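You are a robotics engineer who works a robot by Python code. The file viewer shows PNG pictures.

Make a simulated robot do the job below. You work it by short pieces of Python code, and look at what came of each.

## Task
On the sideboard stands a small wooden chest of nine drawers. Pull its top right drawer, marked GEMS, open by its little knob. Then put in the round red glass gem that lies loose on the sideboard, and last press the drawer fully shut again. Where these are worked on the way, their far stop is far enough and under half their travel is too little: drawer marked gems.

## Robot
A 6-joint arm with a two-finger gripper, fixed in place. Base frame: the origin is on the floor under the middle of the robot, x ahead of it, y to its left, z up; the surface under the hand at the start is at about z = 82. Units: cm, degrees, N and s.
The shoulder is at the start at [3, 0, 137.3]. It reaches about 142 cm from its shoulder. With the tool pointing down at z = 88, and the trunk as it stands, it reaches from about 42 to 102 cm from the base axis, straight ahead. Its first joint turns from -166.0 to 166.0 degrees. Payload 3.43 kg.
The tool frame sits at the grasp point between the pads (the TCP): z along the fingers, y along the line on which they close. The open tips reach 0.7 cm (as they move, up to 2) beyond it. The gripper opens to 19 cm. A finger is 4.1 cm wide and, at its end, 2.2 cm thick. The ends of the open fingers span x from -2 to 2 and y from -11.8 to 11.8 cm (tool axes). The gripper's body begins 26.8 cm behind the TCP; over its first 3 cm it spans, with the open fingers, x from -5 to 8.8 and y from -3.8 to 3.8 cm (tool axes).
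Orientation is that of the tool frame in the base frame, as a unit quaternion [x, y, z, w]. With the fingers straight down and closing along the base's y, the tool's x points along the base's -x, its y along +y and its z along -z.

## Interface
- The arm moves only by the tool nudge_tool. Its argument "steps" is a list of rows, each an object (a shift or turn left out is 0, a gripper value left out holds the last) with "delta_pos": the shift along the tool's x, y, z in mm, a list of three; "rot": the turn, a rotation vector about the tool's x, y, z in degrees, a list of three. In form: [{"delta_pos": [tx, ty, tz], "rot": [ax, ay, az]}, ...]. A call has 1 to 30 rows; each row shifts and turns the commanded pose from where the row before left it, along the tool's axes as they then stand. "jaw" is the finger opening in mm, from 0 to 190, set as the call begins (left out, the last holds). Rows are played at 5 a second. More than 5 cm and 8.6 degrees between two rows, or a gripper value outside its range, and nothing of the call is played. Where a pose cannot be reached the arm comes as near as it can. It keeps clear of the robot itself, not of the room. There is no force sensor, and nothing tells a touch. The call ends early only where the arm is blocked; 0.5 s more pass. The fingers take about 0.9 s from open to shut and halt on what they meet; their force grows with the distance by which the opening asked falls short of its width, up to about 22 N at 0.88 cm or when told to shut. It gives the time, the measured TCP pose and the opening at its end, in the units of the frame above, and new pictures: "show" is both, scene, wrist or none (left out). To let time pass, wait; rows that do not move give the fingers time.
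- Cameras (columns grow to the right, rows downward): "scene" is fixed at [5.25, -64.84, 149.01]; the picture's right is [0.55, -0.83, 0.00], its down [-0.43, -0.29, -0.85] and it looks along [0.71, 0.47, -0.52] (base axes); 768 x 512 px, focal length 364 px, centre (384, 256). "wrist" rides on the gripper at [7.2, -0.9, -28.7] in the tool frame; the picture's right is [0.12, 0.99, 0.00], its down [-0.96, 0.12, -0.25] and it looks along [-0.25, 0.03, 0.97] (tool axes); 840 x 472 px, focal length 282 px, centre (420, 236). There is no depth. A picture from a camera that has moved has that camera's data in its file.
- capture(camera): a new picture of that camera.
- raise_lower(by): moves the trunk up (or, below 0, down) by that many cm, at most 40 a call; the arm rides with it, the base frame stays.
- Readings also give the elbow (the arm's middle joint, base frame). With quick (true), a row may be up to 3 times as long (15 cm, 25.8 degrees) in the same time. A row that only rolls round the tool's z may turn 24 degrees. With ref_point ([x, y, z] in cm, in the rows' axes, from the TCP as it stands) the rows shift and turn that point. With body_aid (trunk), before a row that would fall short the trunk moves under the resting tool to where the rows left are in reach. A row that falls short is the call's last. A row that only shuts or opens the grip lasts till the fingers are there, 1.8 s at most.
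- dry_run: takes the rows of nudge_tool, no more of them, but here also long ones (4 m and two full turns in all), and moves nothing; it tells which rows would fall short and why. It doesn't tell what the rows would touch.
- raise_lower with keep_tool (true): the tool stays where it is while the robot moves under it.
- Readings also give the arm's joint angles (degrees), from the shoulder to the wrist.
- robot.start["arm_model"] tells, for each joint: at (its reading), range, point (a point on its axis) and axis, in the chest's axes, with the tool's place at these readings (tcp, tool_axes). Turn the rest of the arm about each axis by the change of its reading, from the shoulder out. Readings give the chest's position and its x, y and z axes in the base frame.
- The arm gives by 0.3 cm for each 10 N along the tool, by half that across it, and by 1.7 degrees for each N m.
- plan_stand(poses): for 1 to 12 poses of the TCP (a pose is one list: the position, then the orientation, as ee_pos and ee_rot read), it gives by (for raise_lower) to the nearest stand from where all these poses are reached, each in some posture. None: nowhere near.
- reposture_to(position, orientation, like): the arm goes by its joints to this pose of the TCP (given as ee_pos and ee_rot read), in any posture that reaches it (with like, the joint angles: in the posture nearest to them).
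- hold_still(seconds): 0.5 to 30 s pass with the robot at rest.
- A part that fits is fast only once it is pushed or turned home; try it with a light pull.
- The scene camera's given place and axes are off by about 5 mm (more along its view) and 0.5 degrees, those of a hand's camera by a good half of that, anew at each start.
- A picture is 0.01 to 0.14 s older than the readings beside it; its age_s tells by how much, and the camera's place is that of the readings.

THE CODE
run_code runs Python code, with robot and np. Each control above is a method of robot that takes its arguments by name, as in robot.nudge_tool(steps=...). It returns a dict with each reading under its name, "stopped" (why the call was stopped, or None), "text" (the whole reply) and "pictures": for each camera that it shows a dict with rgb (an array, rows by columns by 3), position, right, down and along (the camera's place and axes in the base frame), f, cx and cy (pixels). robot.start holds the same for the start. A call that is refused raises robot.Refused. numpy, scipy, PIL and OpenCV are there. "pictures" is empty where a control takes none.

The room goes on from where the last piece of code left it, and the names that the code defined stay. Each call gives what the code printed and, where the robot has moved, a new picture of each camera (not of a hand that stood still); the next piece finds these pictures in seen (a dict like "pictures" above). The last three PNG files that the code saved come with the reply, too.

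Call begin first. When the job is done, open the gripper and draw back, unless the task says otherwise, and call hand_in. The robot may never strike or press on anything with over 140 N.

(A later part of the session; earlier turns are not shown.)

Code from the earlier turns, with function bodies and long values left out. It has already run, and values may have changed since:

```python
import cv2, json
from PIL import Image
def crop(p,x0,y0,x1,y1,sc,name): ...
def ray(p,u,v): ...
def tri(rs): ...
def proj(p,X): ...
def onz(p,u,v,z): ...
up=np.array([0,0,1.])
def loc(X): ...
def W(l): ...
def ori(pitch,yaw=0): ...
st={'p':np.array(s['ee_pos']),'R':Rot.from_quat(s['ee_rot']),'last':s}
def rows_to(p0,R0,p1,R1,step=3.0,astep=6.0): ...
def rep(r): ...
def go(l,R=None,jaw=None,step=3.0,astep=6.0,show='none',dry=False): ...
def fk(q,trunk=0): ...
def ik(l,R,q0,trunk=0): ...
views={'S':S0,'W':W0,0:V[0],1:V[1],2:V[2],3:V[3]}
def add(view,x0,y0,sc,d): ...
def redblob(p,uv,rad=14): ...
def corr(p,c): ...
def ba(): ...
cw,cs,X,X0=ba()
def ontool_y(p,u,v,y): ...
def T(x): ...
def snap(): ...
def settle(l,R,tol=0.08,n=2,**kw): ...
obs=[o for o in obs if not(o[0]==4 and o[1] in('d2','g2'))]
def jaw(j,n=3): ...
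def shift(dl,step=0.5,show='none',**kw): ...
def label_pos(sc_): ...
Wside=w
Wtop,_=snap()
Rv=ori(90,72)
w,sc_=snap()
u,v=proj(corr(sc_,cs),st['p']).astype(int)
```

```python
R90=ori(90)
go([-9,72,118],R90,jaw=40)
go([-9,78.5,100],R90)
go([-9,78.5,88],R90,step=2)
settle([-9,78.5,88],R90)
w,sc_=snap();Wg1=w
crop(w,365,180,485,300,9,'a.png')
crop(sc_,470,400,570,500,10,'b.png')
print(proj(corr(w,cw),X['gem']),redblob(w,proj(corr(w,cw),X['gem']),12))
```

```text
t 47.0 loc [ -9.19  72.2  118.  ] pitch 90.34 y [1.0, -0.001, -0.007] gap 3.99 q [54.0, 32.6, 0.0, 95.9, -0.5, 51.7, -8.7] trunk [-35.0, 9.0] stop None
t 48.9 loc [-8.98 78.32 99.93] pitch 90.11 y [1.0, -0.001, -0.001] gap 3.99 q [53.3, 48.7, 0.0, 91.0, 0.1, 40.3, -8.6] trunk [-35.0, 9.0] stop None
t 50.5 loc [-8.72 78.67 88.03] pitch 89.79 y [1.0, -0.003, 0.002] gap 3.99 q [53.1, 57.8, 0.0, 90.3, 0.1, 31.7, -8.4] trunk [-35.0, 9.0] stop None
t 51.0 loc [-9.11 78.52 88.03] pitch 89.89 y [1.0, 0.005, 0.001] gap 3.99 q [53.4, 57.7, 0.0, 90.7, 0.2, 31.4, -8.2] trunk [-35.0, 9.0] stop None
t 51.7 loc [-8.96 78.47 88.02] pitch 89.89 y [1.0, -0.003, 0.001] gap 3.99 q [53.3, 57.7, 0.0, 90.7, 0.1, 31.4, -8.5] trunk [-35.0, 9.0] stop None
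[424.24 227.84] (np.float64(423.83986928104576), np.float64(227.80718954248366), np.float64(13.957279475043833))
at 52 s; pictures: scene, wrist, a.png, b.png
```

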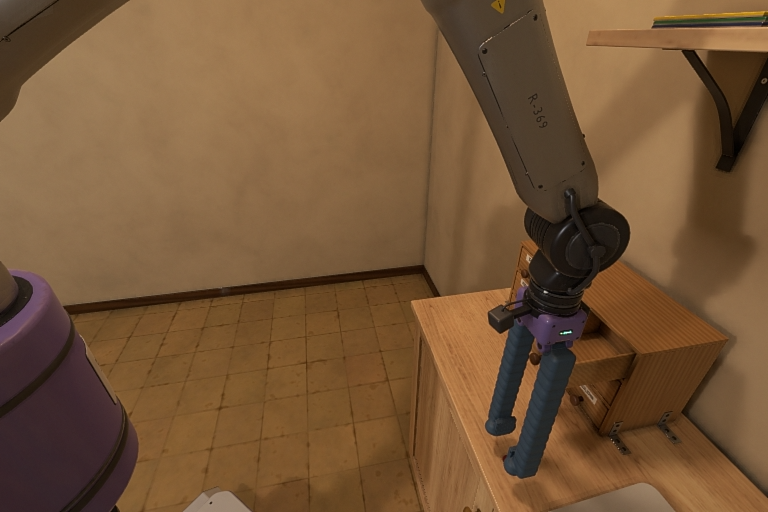

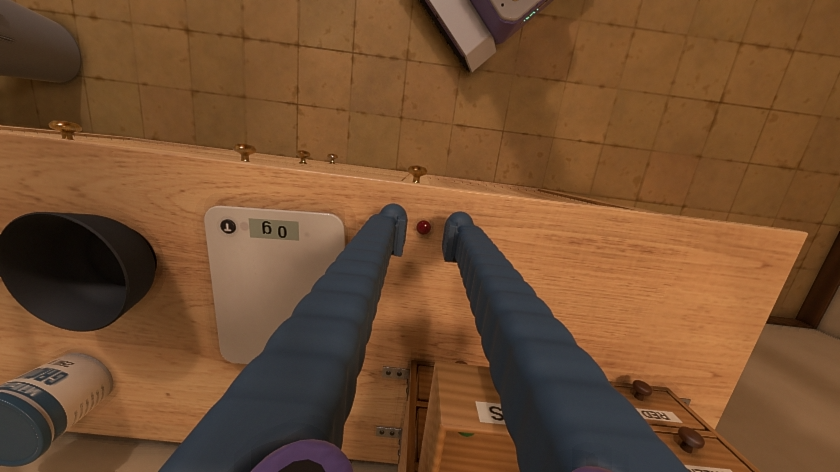

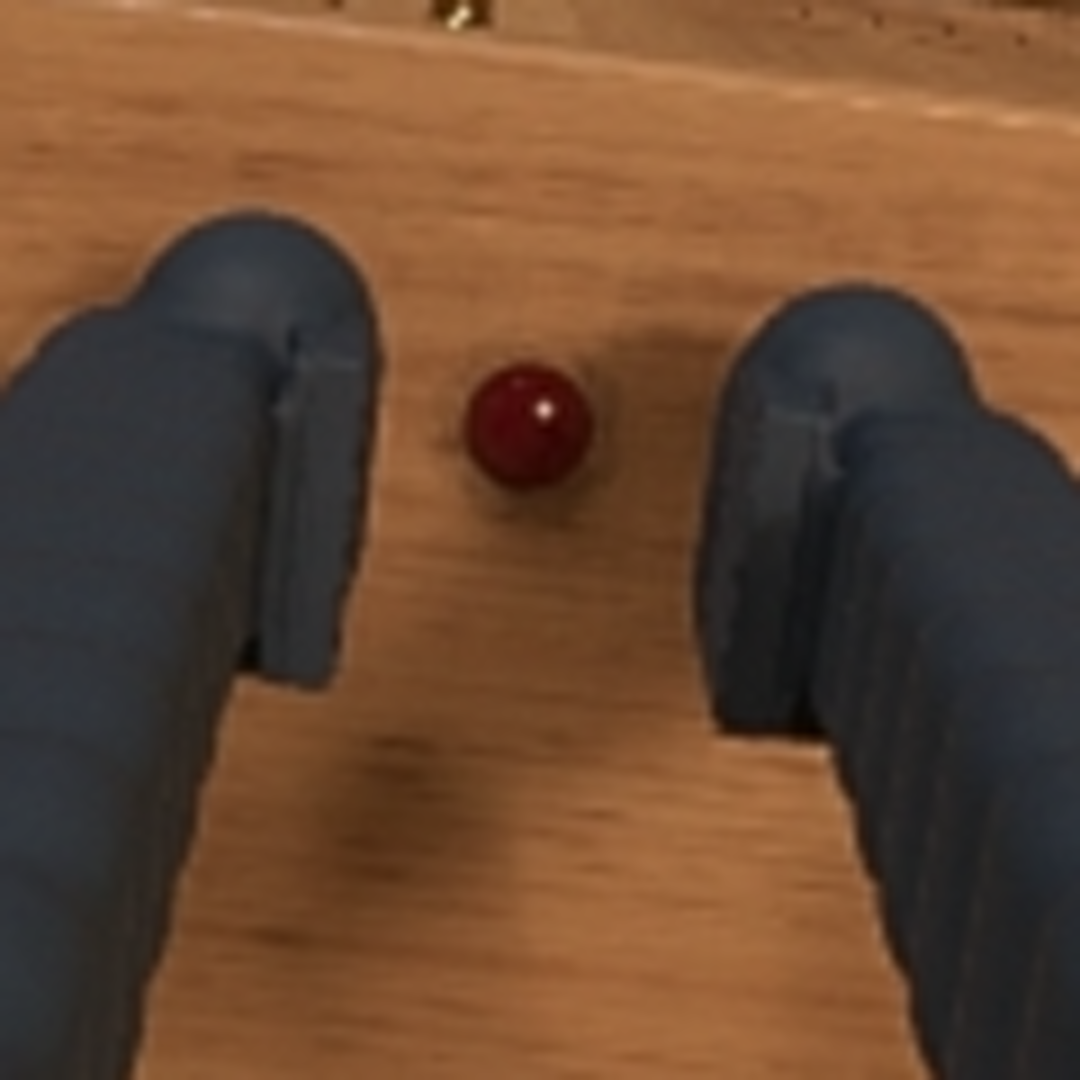

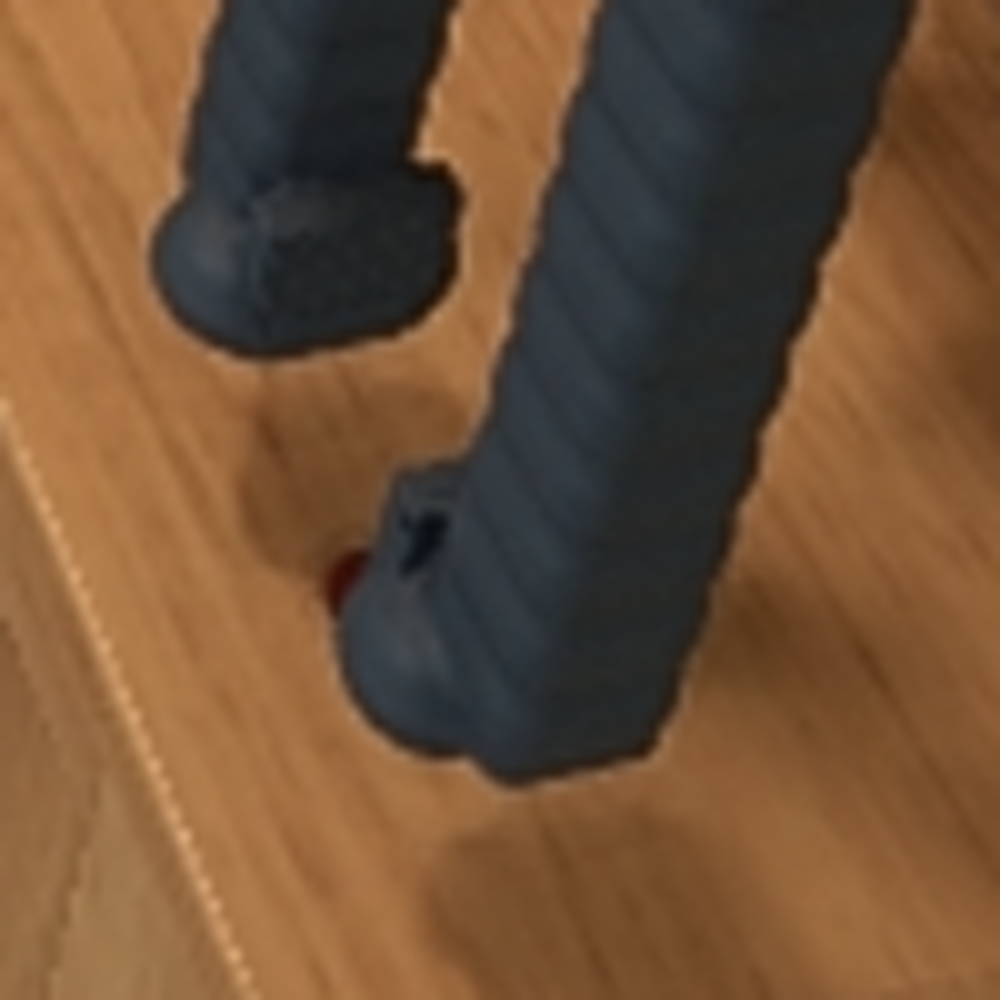

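```python
views[5]=Wg1;obs.append((5,'gem',423.84,227.8))
views[6]=Wside;obs.append((6,'gem',335+452/16,10+376/16))
views[7]=Wtop;b=redblob(Wtop,(384,203),10);print(b);obs.append((7,'gem',b[0],b[1]))
obs+= [(5,'sb',808,233),(7,'sb',633.5,205)]
add(6,360,170,8,{'p1':(370,224),'p2':(673,257),'p4':(665,336),'knob2':(536,131)})
add(7,350,250,8,{'oknob':(546,129),'tfr':(67,930)})
cw2,cs2,X2,_=ba()
for k in ('gem','sb','bfr','knob','g1','g4','tfr'):print(k,loc(X2[k]))
Wc=corr(Wg1,cw2);dep=(X2['gem']-Wc['position'])@Wc['along'];print('dia',14.0*dep/282.4)
# thickness: outline of the side view, as rays
Wc=corr(Wside,cw2);d=X2['gem']-Wc['position'];L=np.linalg.norm(d);d/=L
el=np.arcsin(-d[2]);e1=np.cross(d,up);e1/=np.linalg.norm(e1);e2=np.cross(e1,d)
im=cv2.resize(np.ascontiguousarray(Wside['rgb'][10:60,335:395]),None,fx=8,fy=8,interpolation=cv2.INTER_CUBIC).astype(float)
from scipy.ndimage import binary_fill_holes
m=binary_fill_holes(im[...,1]<50);ys,xs=np.nonzero(m)
pp=np.array([ray(Wc,335+(x+.5)/8,10+(y+.5)/8)[1] for x,y in zip(xs,ys)]);pp=pp/(pp@d)[:,None]*L
A=np.ptp(pp@e1);B=np.ptp(pp@e2);print('elev',np.degrees(el),A,B,'h',np.sqrt(B**2-(A*np.sin(el))**2)/np.cos(el))
```

```text
(np.float64(384.546875), np.float64(203.265625), np.float64(9.0270333367641))
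rms px 0.5417276334966018 cw [-0.6  -0.45 -0.76 -0.18  0.22  0.02] cs [ 0.03 -0.1   0.48  0.19 -0.41  0.38]
gem [-8.91 78.58 82.05]
sb [40.   73.23 82.31]
bfr [-8.09 98.68 81.93]
knob [-1.52 96.9  98.97]
g1 [ -4.58  98.4  101.13]
g4 [  1.54  98.53 102.67]
tfr [ -8.24  98.3  104.34]
dia 1.7876121748744405
elev 30.899722676047507 1.803131880505712 1.2011806144439903 h 0.8916754285064401
at 52 s; pictures: none, as the robot has not moved
```

```python
go([-8.95,78.58,85.0],R90,jaw=32,step=1)
settle([-8.95,78.58,85.0],R90,tol=0.12)
def fing_shift(a,b,box):
    x0,y0,x1,y1=box
    A=cv2.cvtColor(a['rgb'],cv2.COLOR_RGB2GRAY).astype(np.float32)[y0:y1,x0:x1];B=cv2.cvtColor(b['rgb'],cv2.COLOR_RGB2GRAY).astype(np.float32)[y0:y1,x0:x1]
    M=np.eye(2,3,dtype=np.float32)
    cc,M=cv2.findTransformECC(A,B,M,cv2.MOTION_TRANSLATION,(3,100,1e-6),None,3)
    return M[:,2]
w,sref=snap()
u,v=proj(corr(sref,cs2),st['p']+st['R'].apply([7.2,-0.9,-29.5])).astype(int);boxcam=(u-15,v-15,u+40,v+15);print(boxcam)
for i in range(5):
    shift([0,0,-0.2],0.2);w,sc_=snap()
    print('   cmd',round(-0.2*(i+1),2),'body px',fing_shift(sref,sc_,(535,300,585,345)),'gem',np.array(redblob(w,(425,233),11)))
crop(w,365,180,485,300,9,'a.png')
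crop(sc_,470,410,560,500,11,'b.png')
```

```text
t 53.0 loc [-9.02 78.6  84.98] pitch 90.11 y [1.0, 0.0, -0.001] gap 3.22 q [53.3, 60.4, 0.0, 89.4, -0.1, 30.2, -8.1] trunk [-35.0, 9.0] stop None
(np.int64(486), np.int64(323), np.int64(541), np.int64(353))
t 53.6 loc [-9.16 78.61 84.66] pitch 90.11 y [1.0, 0.003, -0.001] gap 3.22 q [53.3, 60.6, 0.0, 89.3, -0.1, 30.1, -8.1] trunk [-35.0, 9.0] stop None
   cmd -0.2 body px [-0.45  1.05] gem [424.56 232.53  14.8 ]
t 54.1 loc [-9.03 78.58 84.45] pitch 90.26 y [1.0, 0.003, 0.0] gap 3.22 q [53.3, 60.8, 0.0, 89.3, 0.0, 30.0, -8.1] trunk [-35.0, 9.0] stop None
   cmd -0.4 body px [-0.9   2.64] gem [424.68 233.43  14.88]
t 54.6 loc [-9.04 78.52 84.29] pitch 90.11 y [1.0, 0.003, -0.001] gap 3.22 q [53.3, 60.9, 0.0, 89.4, -0.1, 29.8, -8.0] trunk [-35.0, 9.0] stop None
   cmd -0.6 body px [-2.27  3.39] gem [423.93 234.27  14.97]
t 55.3 loc [-8.92 78.56 84.  ] pitch 90.11 y [1.0, 0.002, -0.001] gap 3.22 q [53.3, 61.2, 0.0, 89.2, 0.0, 29.7, -8.1] trunk [-35.0, 9.0] stop None
   cmd -0.8 body px [-2.17  4.88] gem [424.44 234.46  15.01]
t 55.6 loc [-8.92 78.57 84.  ] pitch 90.11 y [1.0, 0.002, -0.001] gap 3.22 q [53.3, 61.2, 0.0, 89.2, 0.0, 29.7, -8.2] trunk [-35.0, 9.0] stop None
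   cmd -1.0 body px [-2.12  5.04] gem [424.44 234.44  14.76]
at 56 s; pictures: scene, wrist, a.png, b.png
```

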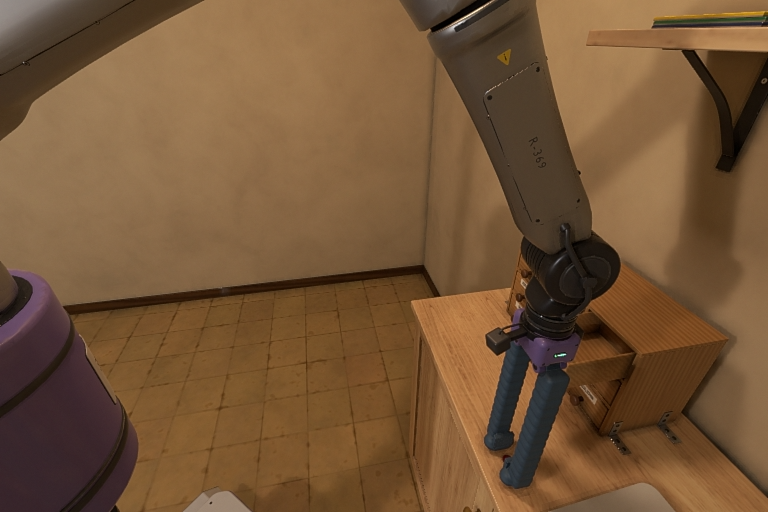

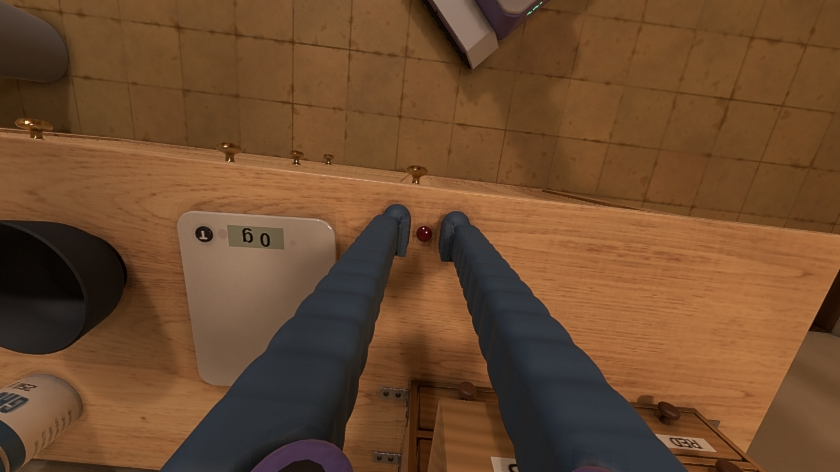

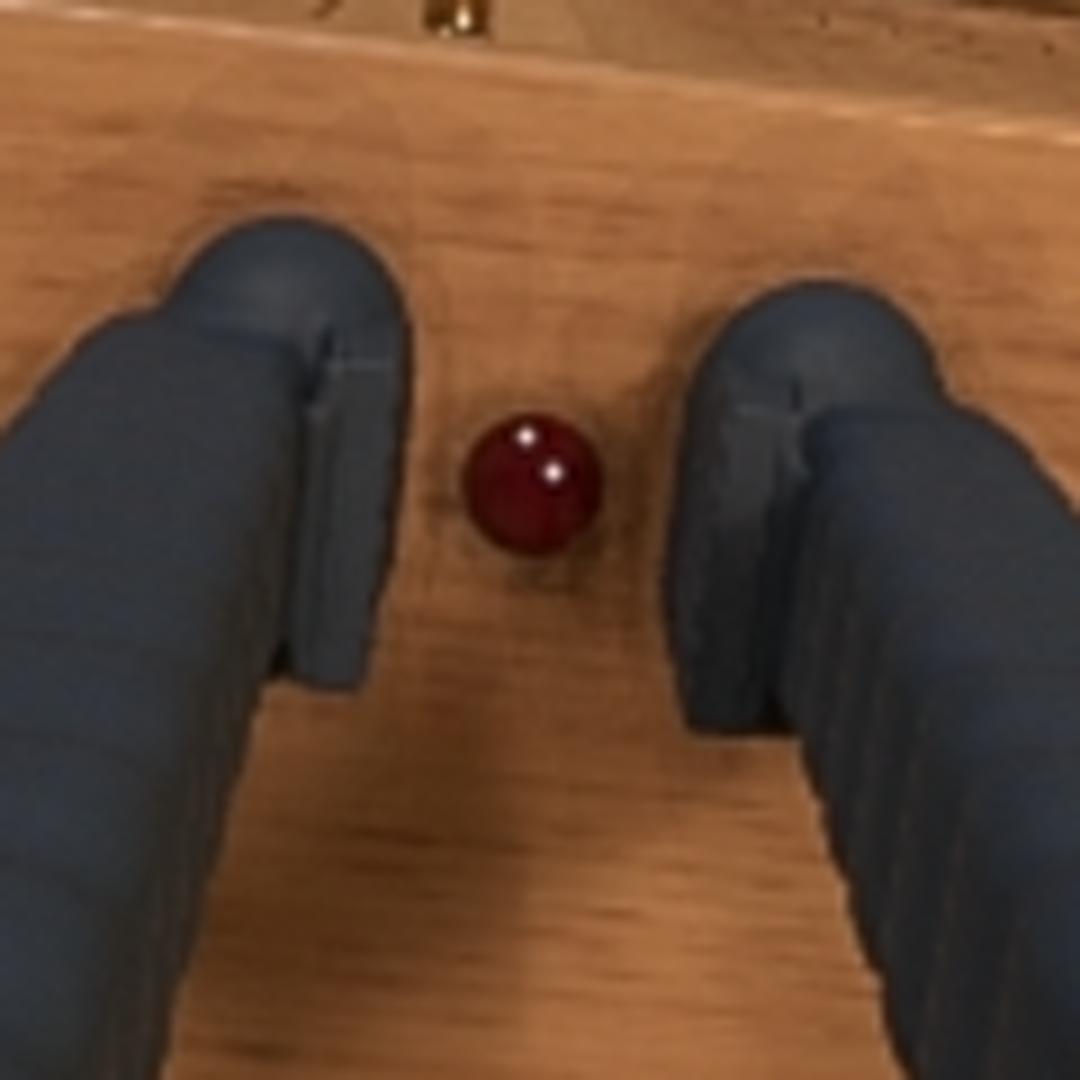

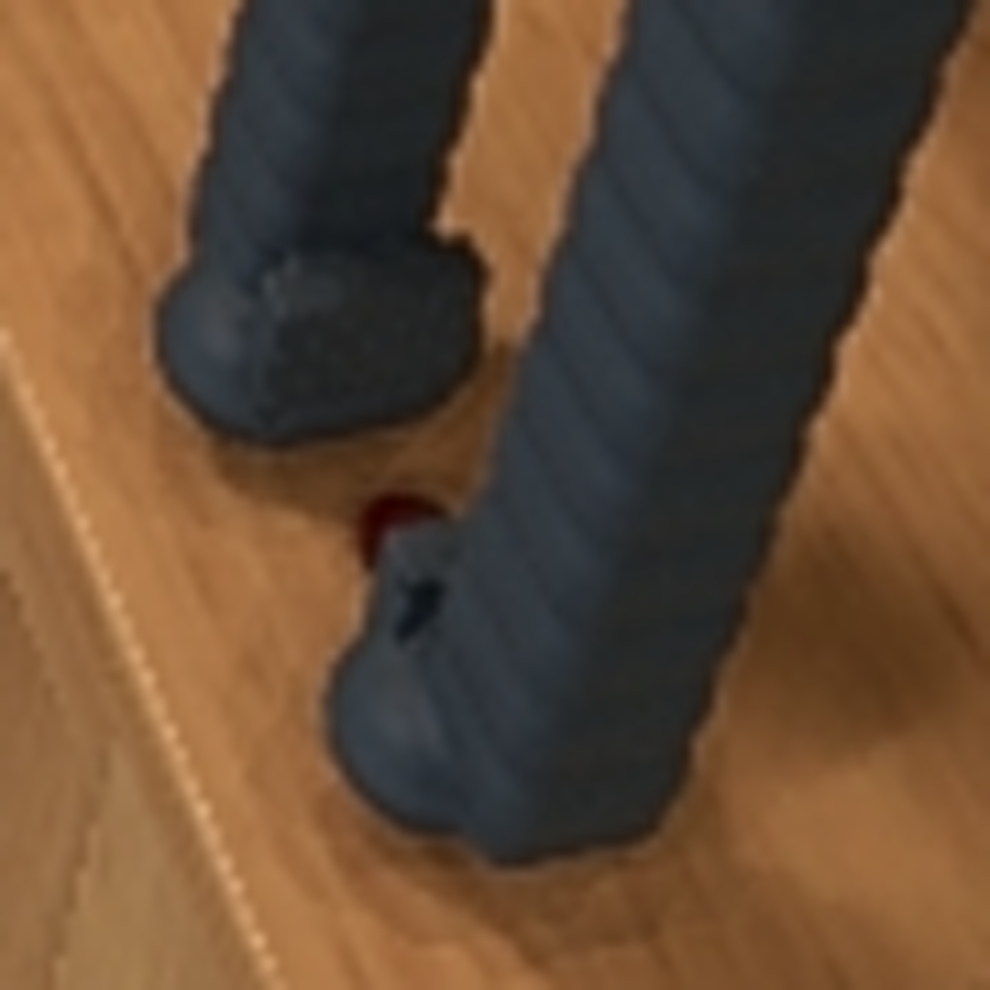

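```python
shift([0,0,0.15],0.2)
jaw(22,3)
jaw(13,4)
w,sc_=snap();print(np.array(redblob(w,(425,234),9)))
crop(w,365,180,485,300,9,'a.png')
crop(sc_,470,410,560,500,11,'b.png')
```

```text
t 55.9 loc [-8.92 78.57 84.  ] pitch 90.11 y [1.0, 0.002, -0.001] gap 3.22 q [53.3, 61.2, 0.0, 89.2, 0.1, 29.7, -8.2] trunk [-35.0, 9.0] stop None
t 56.9 loc [-8.95 78.55 84.  ] pitch 90.11 y [1.0, 0.002, -0.001] gap 2.18 q [53.3, 61.1, 0.0, 89.3, 0.1, 29.6, -8.3] trunk [-35.0, 9.0] stop None
t 58.1 loc [-8.99 78.55 83.99] pitch 90.11 y [1.0, 0.002, -0.001] gap 1.21 q [53.3, 61.2, 0.0, 89.2, -0.1, 29.6, -8.1] trunk [-35.0, 9.0] stop None
[425.08 234.39  12.62]
at 58 s; pictures: scene, wrist, a.png, b.png
```

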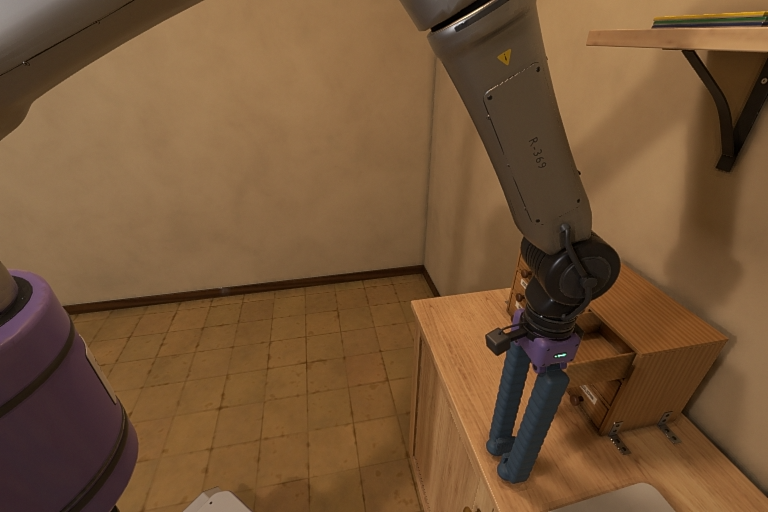

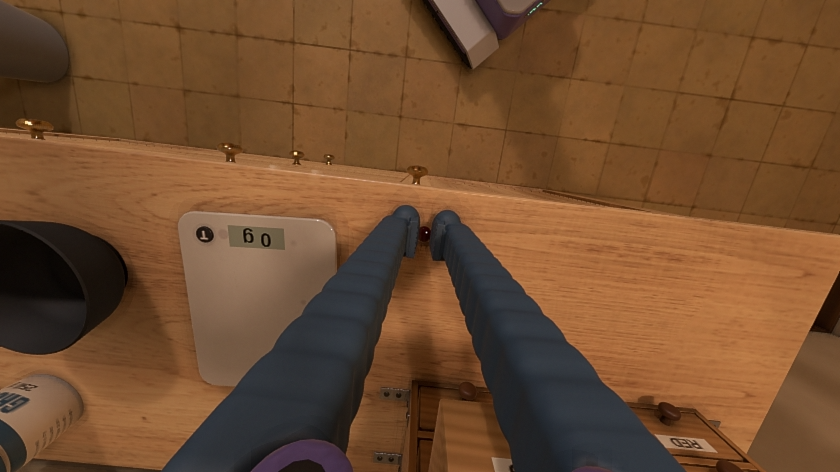

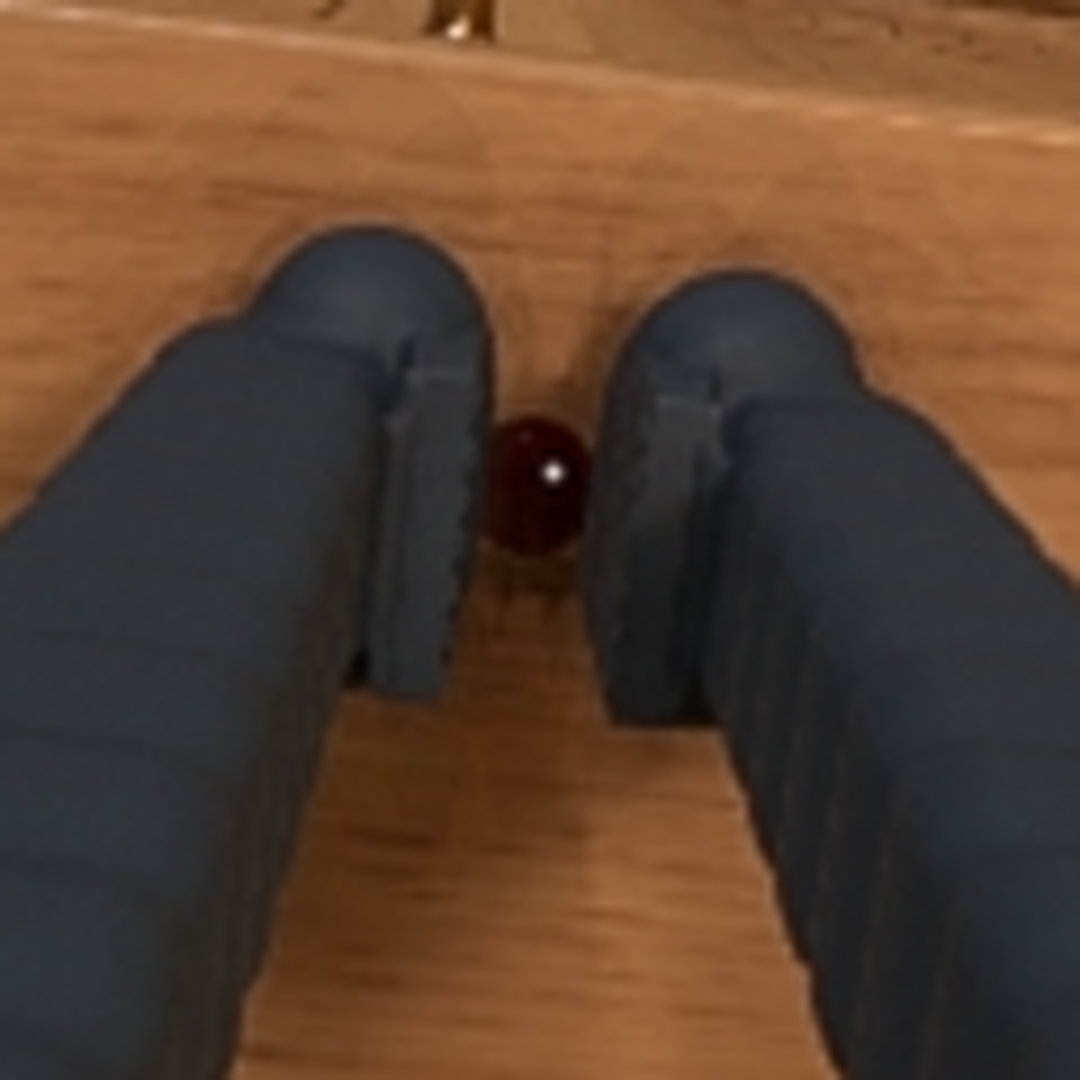

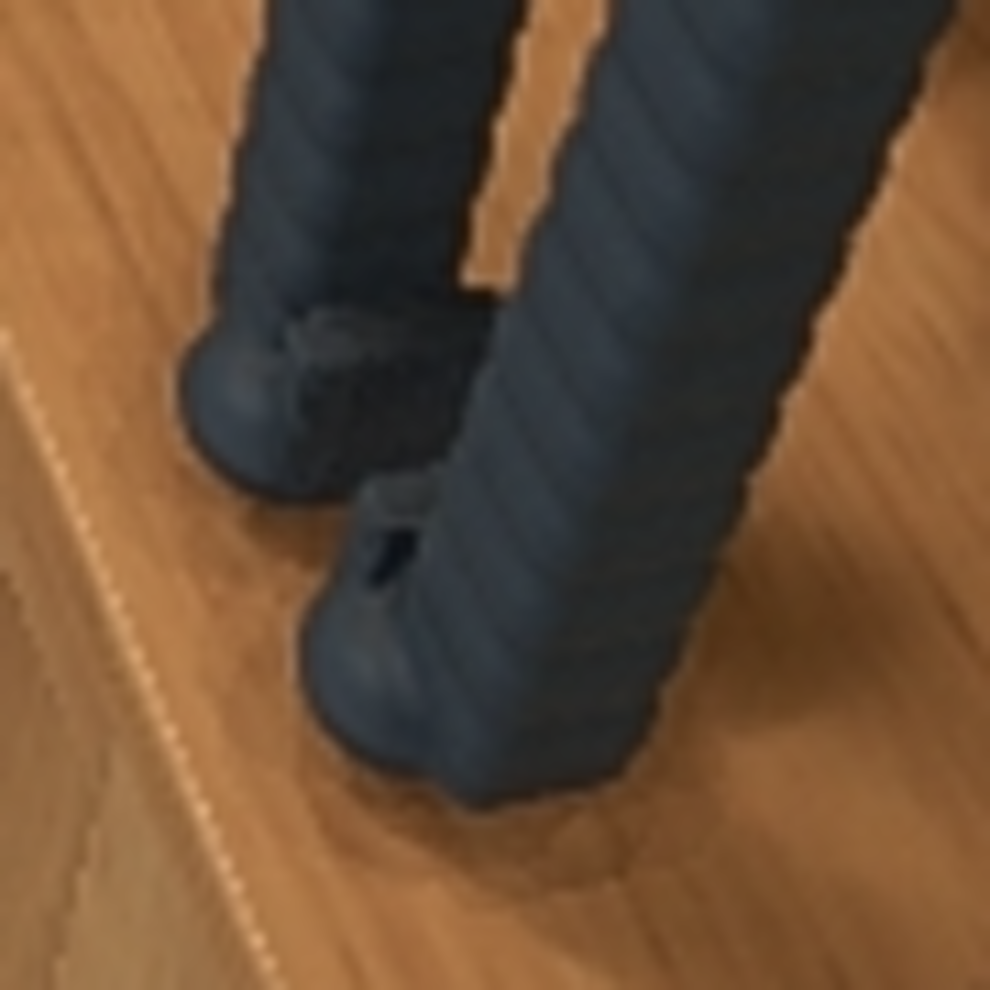

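```python
jaw(30,3)
w,sref=snap()
for i in range(3):
    shift([0,0,-0.3],0.15);w,sc_=snap()
    print('   cmd',round(84.13-0.3*(i+1),2),'body px',fing_shift(sref,sc_,(530,315,580,365)),'gem',np.array(redblob(w,(425,234),10)))
crop(w,365,180,485,300,9,'a.png')
crop(sc_,470,410,560,500,11,'b.png')
```

```text
t 59.1 loc [-8.94 78.59 84.  ] pitch 90.11 y [1.0, 0.002, -0.001] gap 2.97 q [53.3, 61.2, 0.0, 89.2, -0.1, 29.7, -8.1] trunk [-35.0, 9.0] stop None
t 59.7 loc [-8.96 78.59 84.  ] pitch 90.00 y [1.0, 0.005, 0.0] gap 2.97 q [53.3, 61.2, 0.0, 89.1, 0.0, 29.7, -8.2] trunk [-35.0, 9.0] stop None
   cmd 83.83 body px [0.09 0.34] gem [424.16 234.21  14.27]
t 60.4 loc [-8.96 78.59 83.99] pitch 90.00 y [1.0, 0.005, 0.0] gap 2.97 q [53.3, 61.3, 0.0, 89.0, 0.0, 29.8, -8.2] trunk [-35.0, 9.0] stop None
   cmd 83.53 body px [-0.01  0.41] gem [424.18 234.25  14.23]
t 61.1 loc [-8.96 78.59 83.98] pitch 89.89 y [1.0, 0.005, 0.001] gap 2.97 q [53.3, 61.3, 0.0, 89.0, 0.0, 29.8, -8.2] trunk [-35.0, 9.0] stop None
   cmd 83.23 body px [0.01 0.38] gem [424.16 234.21  14.27]
at 61 s; pictures: scene, wrist, a.png, b.png
```

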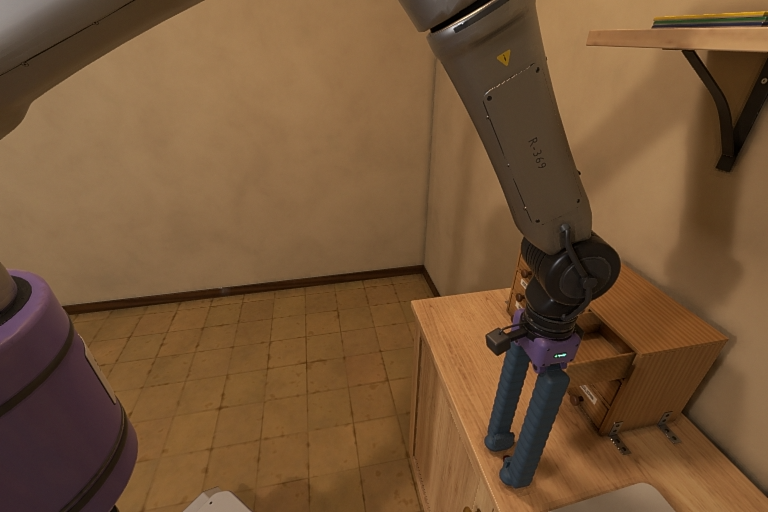

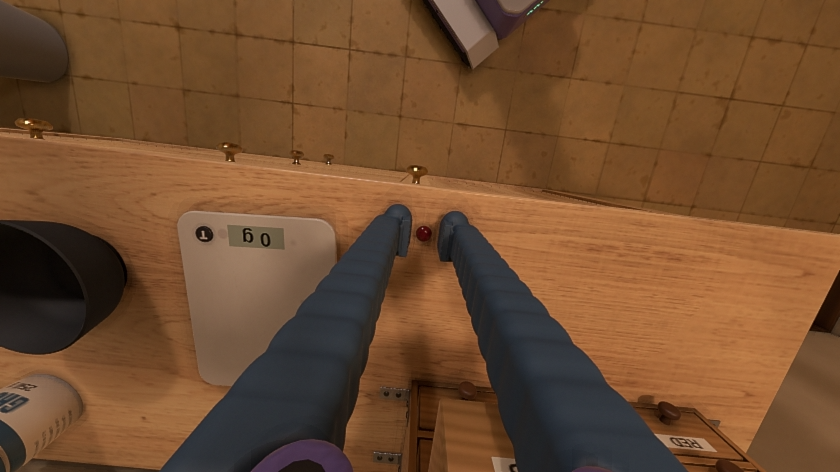

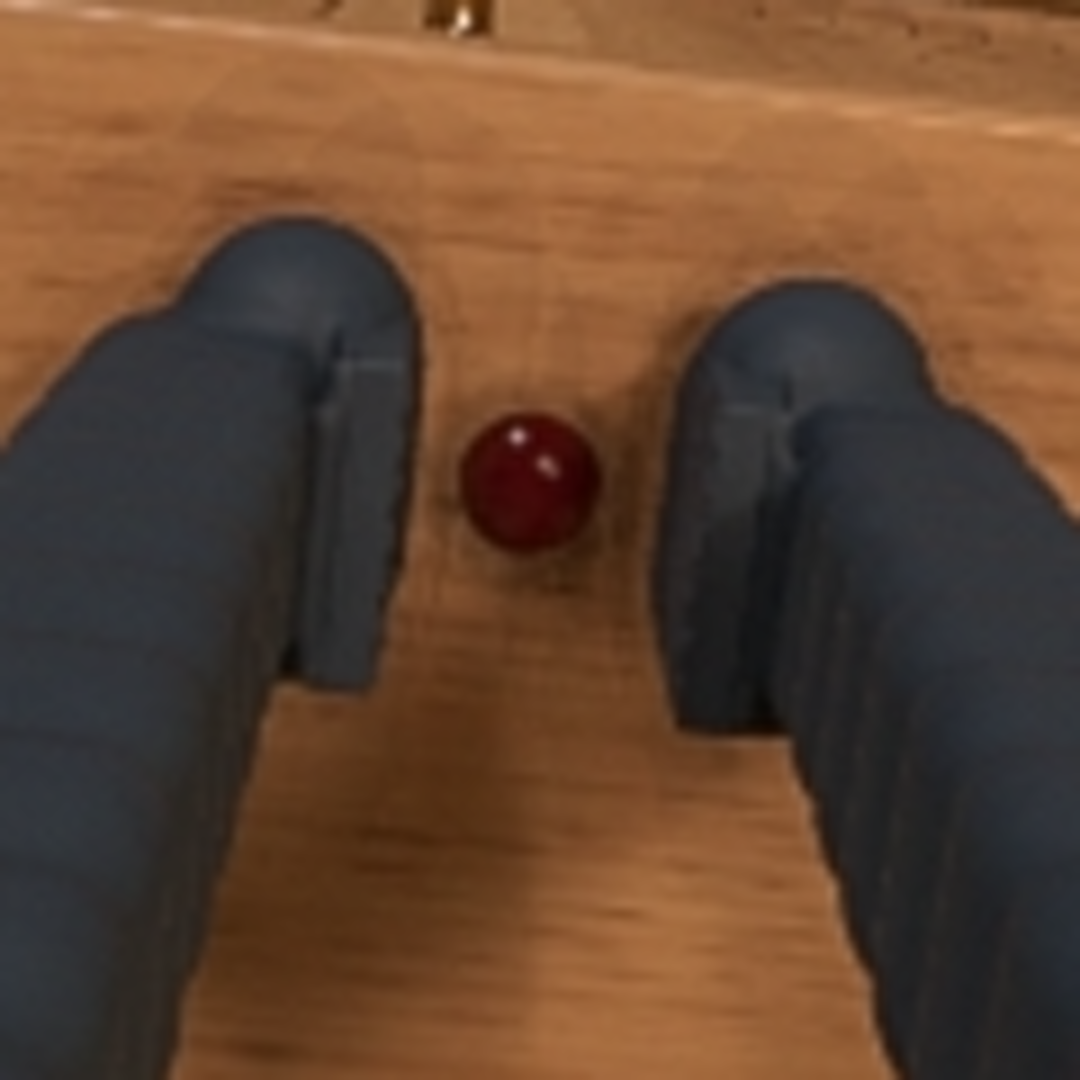

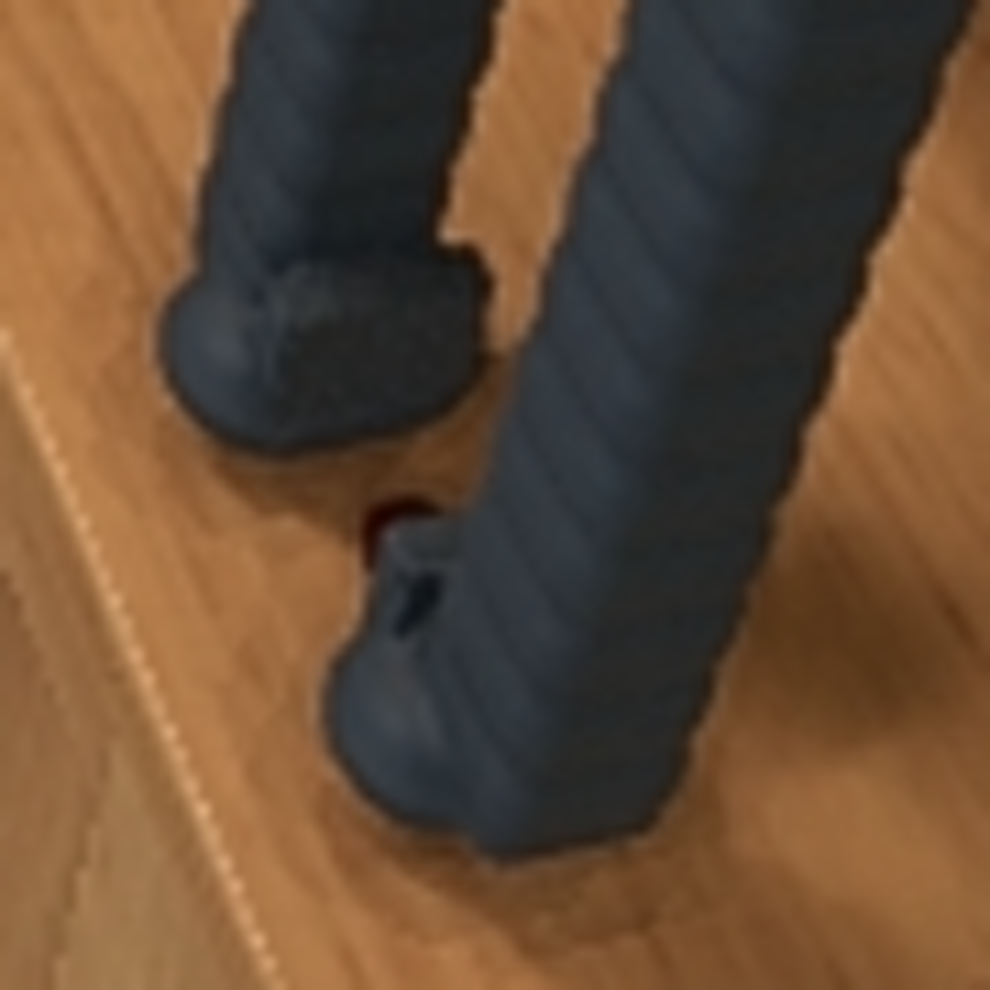

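```python
shift([0,0,0.72],0.25)
jaw(16,3)
jaw(7,5)
w,sc_=snap();print(np.array(redblob(w,(425,234),9)))
crop(w,385,195,465,275,12,'a.png')
shift([0,0,1.2],0.2)
w,sc_=snap();print(np.array(redblob(w,(425,234),9)))
crop(w,385,195,465,275,12,'b.png')
crop(sc_,470,410,560,500,11,'c.png')
```

```text
t 61.9 loc [-8.96 78.59 83.99] pitch 90.00 y [1.0, 0.005, 0.0] gap 2.97 q [53.3, 61.2, 0.0, 89.2, 0.0, 29.7, -8.2] trunk [-35.0, 9.0] stop None
t 62.9 loc [-9.14 78.64 83.93] pitch 89.85 y [1.0, 0.005, -0.001] gap 1.55 q [53.4, 61.2, 0.0, 89.2, -0.1, 29.6, -8.1] trunk [-35.0, 9.0] stop None
t 64.3 loc [-9.16 78.63 84.25] pitch 89.96 y [1.0, 0.003, -0.002] gap 0.66 q [53.3, 61.0, 0.0, 89.3, -0.1, 29.6, -8.1] trunk [-35.0, 9.0] stop None
[424.6  233.79   8.96]
t 65.8 loc [-8.97 78.67 85.03] pitch 90.11 y [1.0, 0.003, -0.001] gap 0.73 q [53.3, 60.3, 0.0, 89.5, -0.2, 30.2, -7.9] trunk [-35.0, 9.0] stop None
[424.92 232.43   9.24]
at 66 s; pictures: scene, wrist, a.png, b.png, c.png
```

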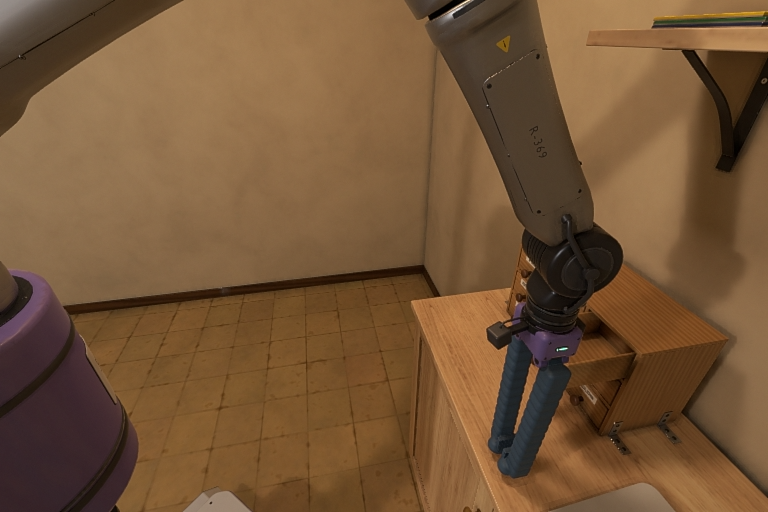

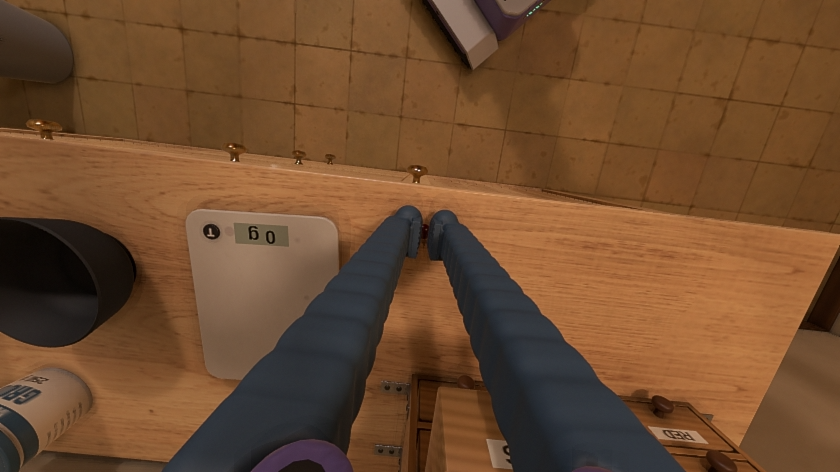

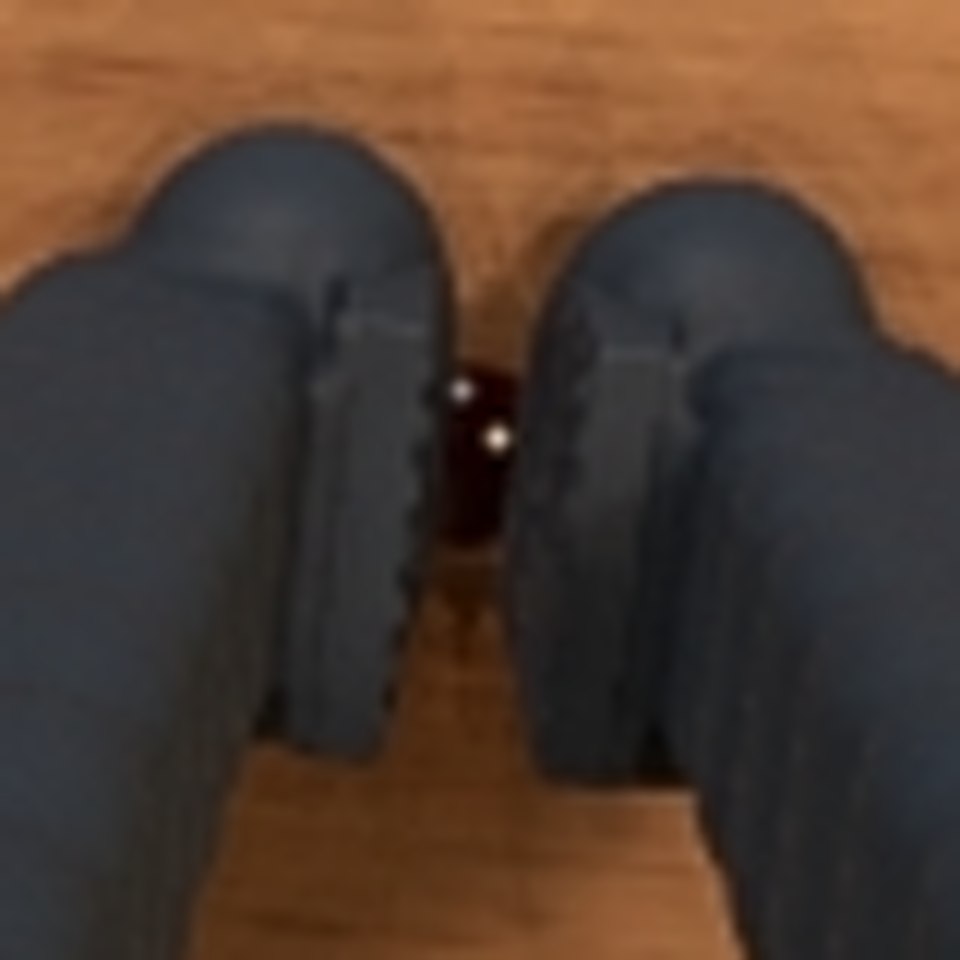

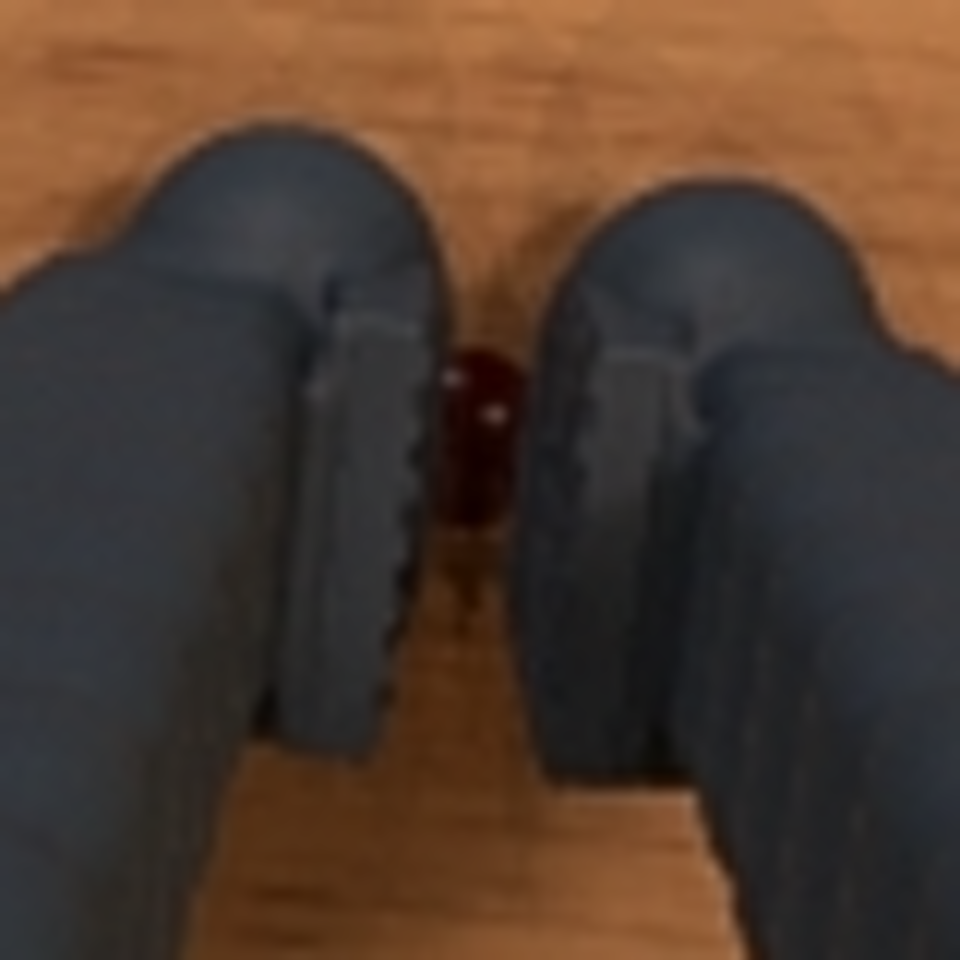

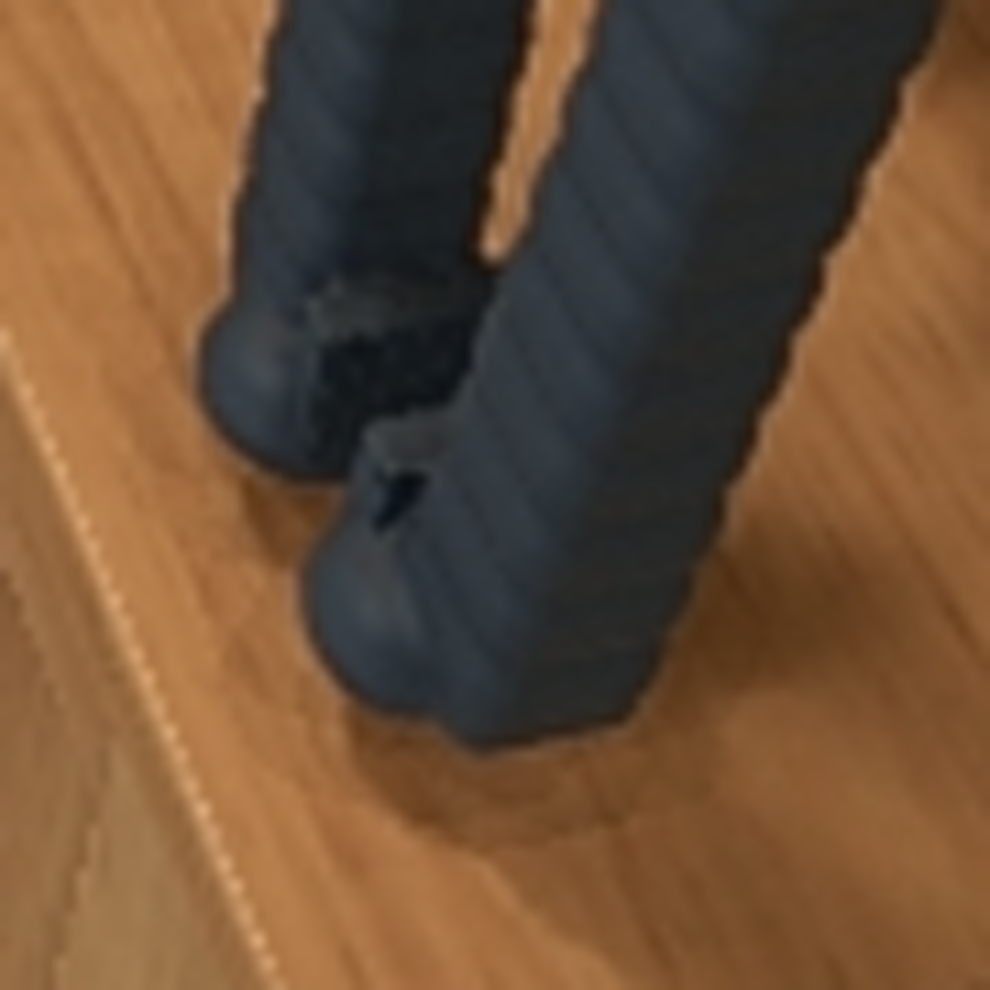

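```python
jaw(26,3)
w,sc_=snap();print(np.array(redblob(w,(425,233),10)))
go([-8.97,78.6,84.3],R90,step=0.3)
l=loc(st['p']);shift([0,0,83.5-84.3],0.2)
ims=[]
for j in (19,15.5,12,8.5):
    jaw(j,3);w,sc_=snap();ims.append(w)
def mosaic(ims,box,sc,name,cols=2):
    x0,y0,x1,y1=box
    t=[cv2.resize(np.ascontiguousarray(p['rgb'][y0:y1,x0:x1]),None,fx=sc,fy=sc,interpolation=cv2.INTER_CUBIC) for p in ims]
    while len(t)%cols:t.append(t[0]*0)
    im=np.vstack([np.hstack(t[i:i+cols]) for i in range(0,len(t),cols)])
    Image.fromarray((255*(im/255.)**0.7).astype(np.uint8)).save(name)
mosaic(ims,(390,200,460,270),8,'a.png')
```

```text
t 66.7 loc [-8.97 78.65 85.06] pitch 90.02 y [1.0, 0.0, -0.004] gap 2.62 q [53.3, 60.3, 0.0, 89.5, -0.3, 30.2, -7.9] trunk [-35.0, 9.0] stop None
[424.87 232.34  12.91]
t 67.8 loc [-8.97 78.52 84.22] pitch 90.24 y [1.0, 0.003, 0.005] gap 2.62 q [53.5, 60.9, 0.0, 89.4, 0.7, 29.8, -8.9] trunk [-35.0, 9.0] stop None
t 68.7 loc [-9.02 78.57 84.07] pitch 89.94 y [1.0, 0.003, 0.003] gap 2.62 q [53.4, 61.2, 0.0, 89.2, 0.2, 29.6, -8.4] trunk [-35.0, 9.0] stop None
t 69.7 loc [-9.02 78.6  84.06] pitch 90.00 y [1.0, 0.003, 0.0] gap 1.7 q [53.4, 61.2, 0.0, 89.2, 0.1, 29.6, -8.3] trunk [-35.0, 9.0] stop None
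t 70.7 loc [-9.08 78.73 83.96] pitch 89.94 y [1.0, 0.003, 0.003] gap 1.5 q [53.5, 61.2, 0.0, 89.3, 0.4, 29.4, -8.7] trunk [-35.0, 9.0] stop None
t 71.7 loc [-9.13 78.74 83.96] pitch 90.30 y [1.0, 0.003, 0.002] gap 1.28 q [53.4, 61.3, 0.0, 88.9, 0.1, 30.0, -8.4] trunk [-35.0, 9.0] stop None
t 72.9 loc [-9.08 78.74 83.96] pitch 89.85 y [1.0, 0.0, -0.001] gap 1.01 q [53.3, 61.2, 0.0, 89.3, -0.2, 29.4, -8.1] trunk [-35.0, 9.0] stop None
at 73 s; pictures: scene, wrist, a.png
```

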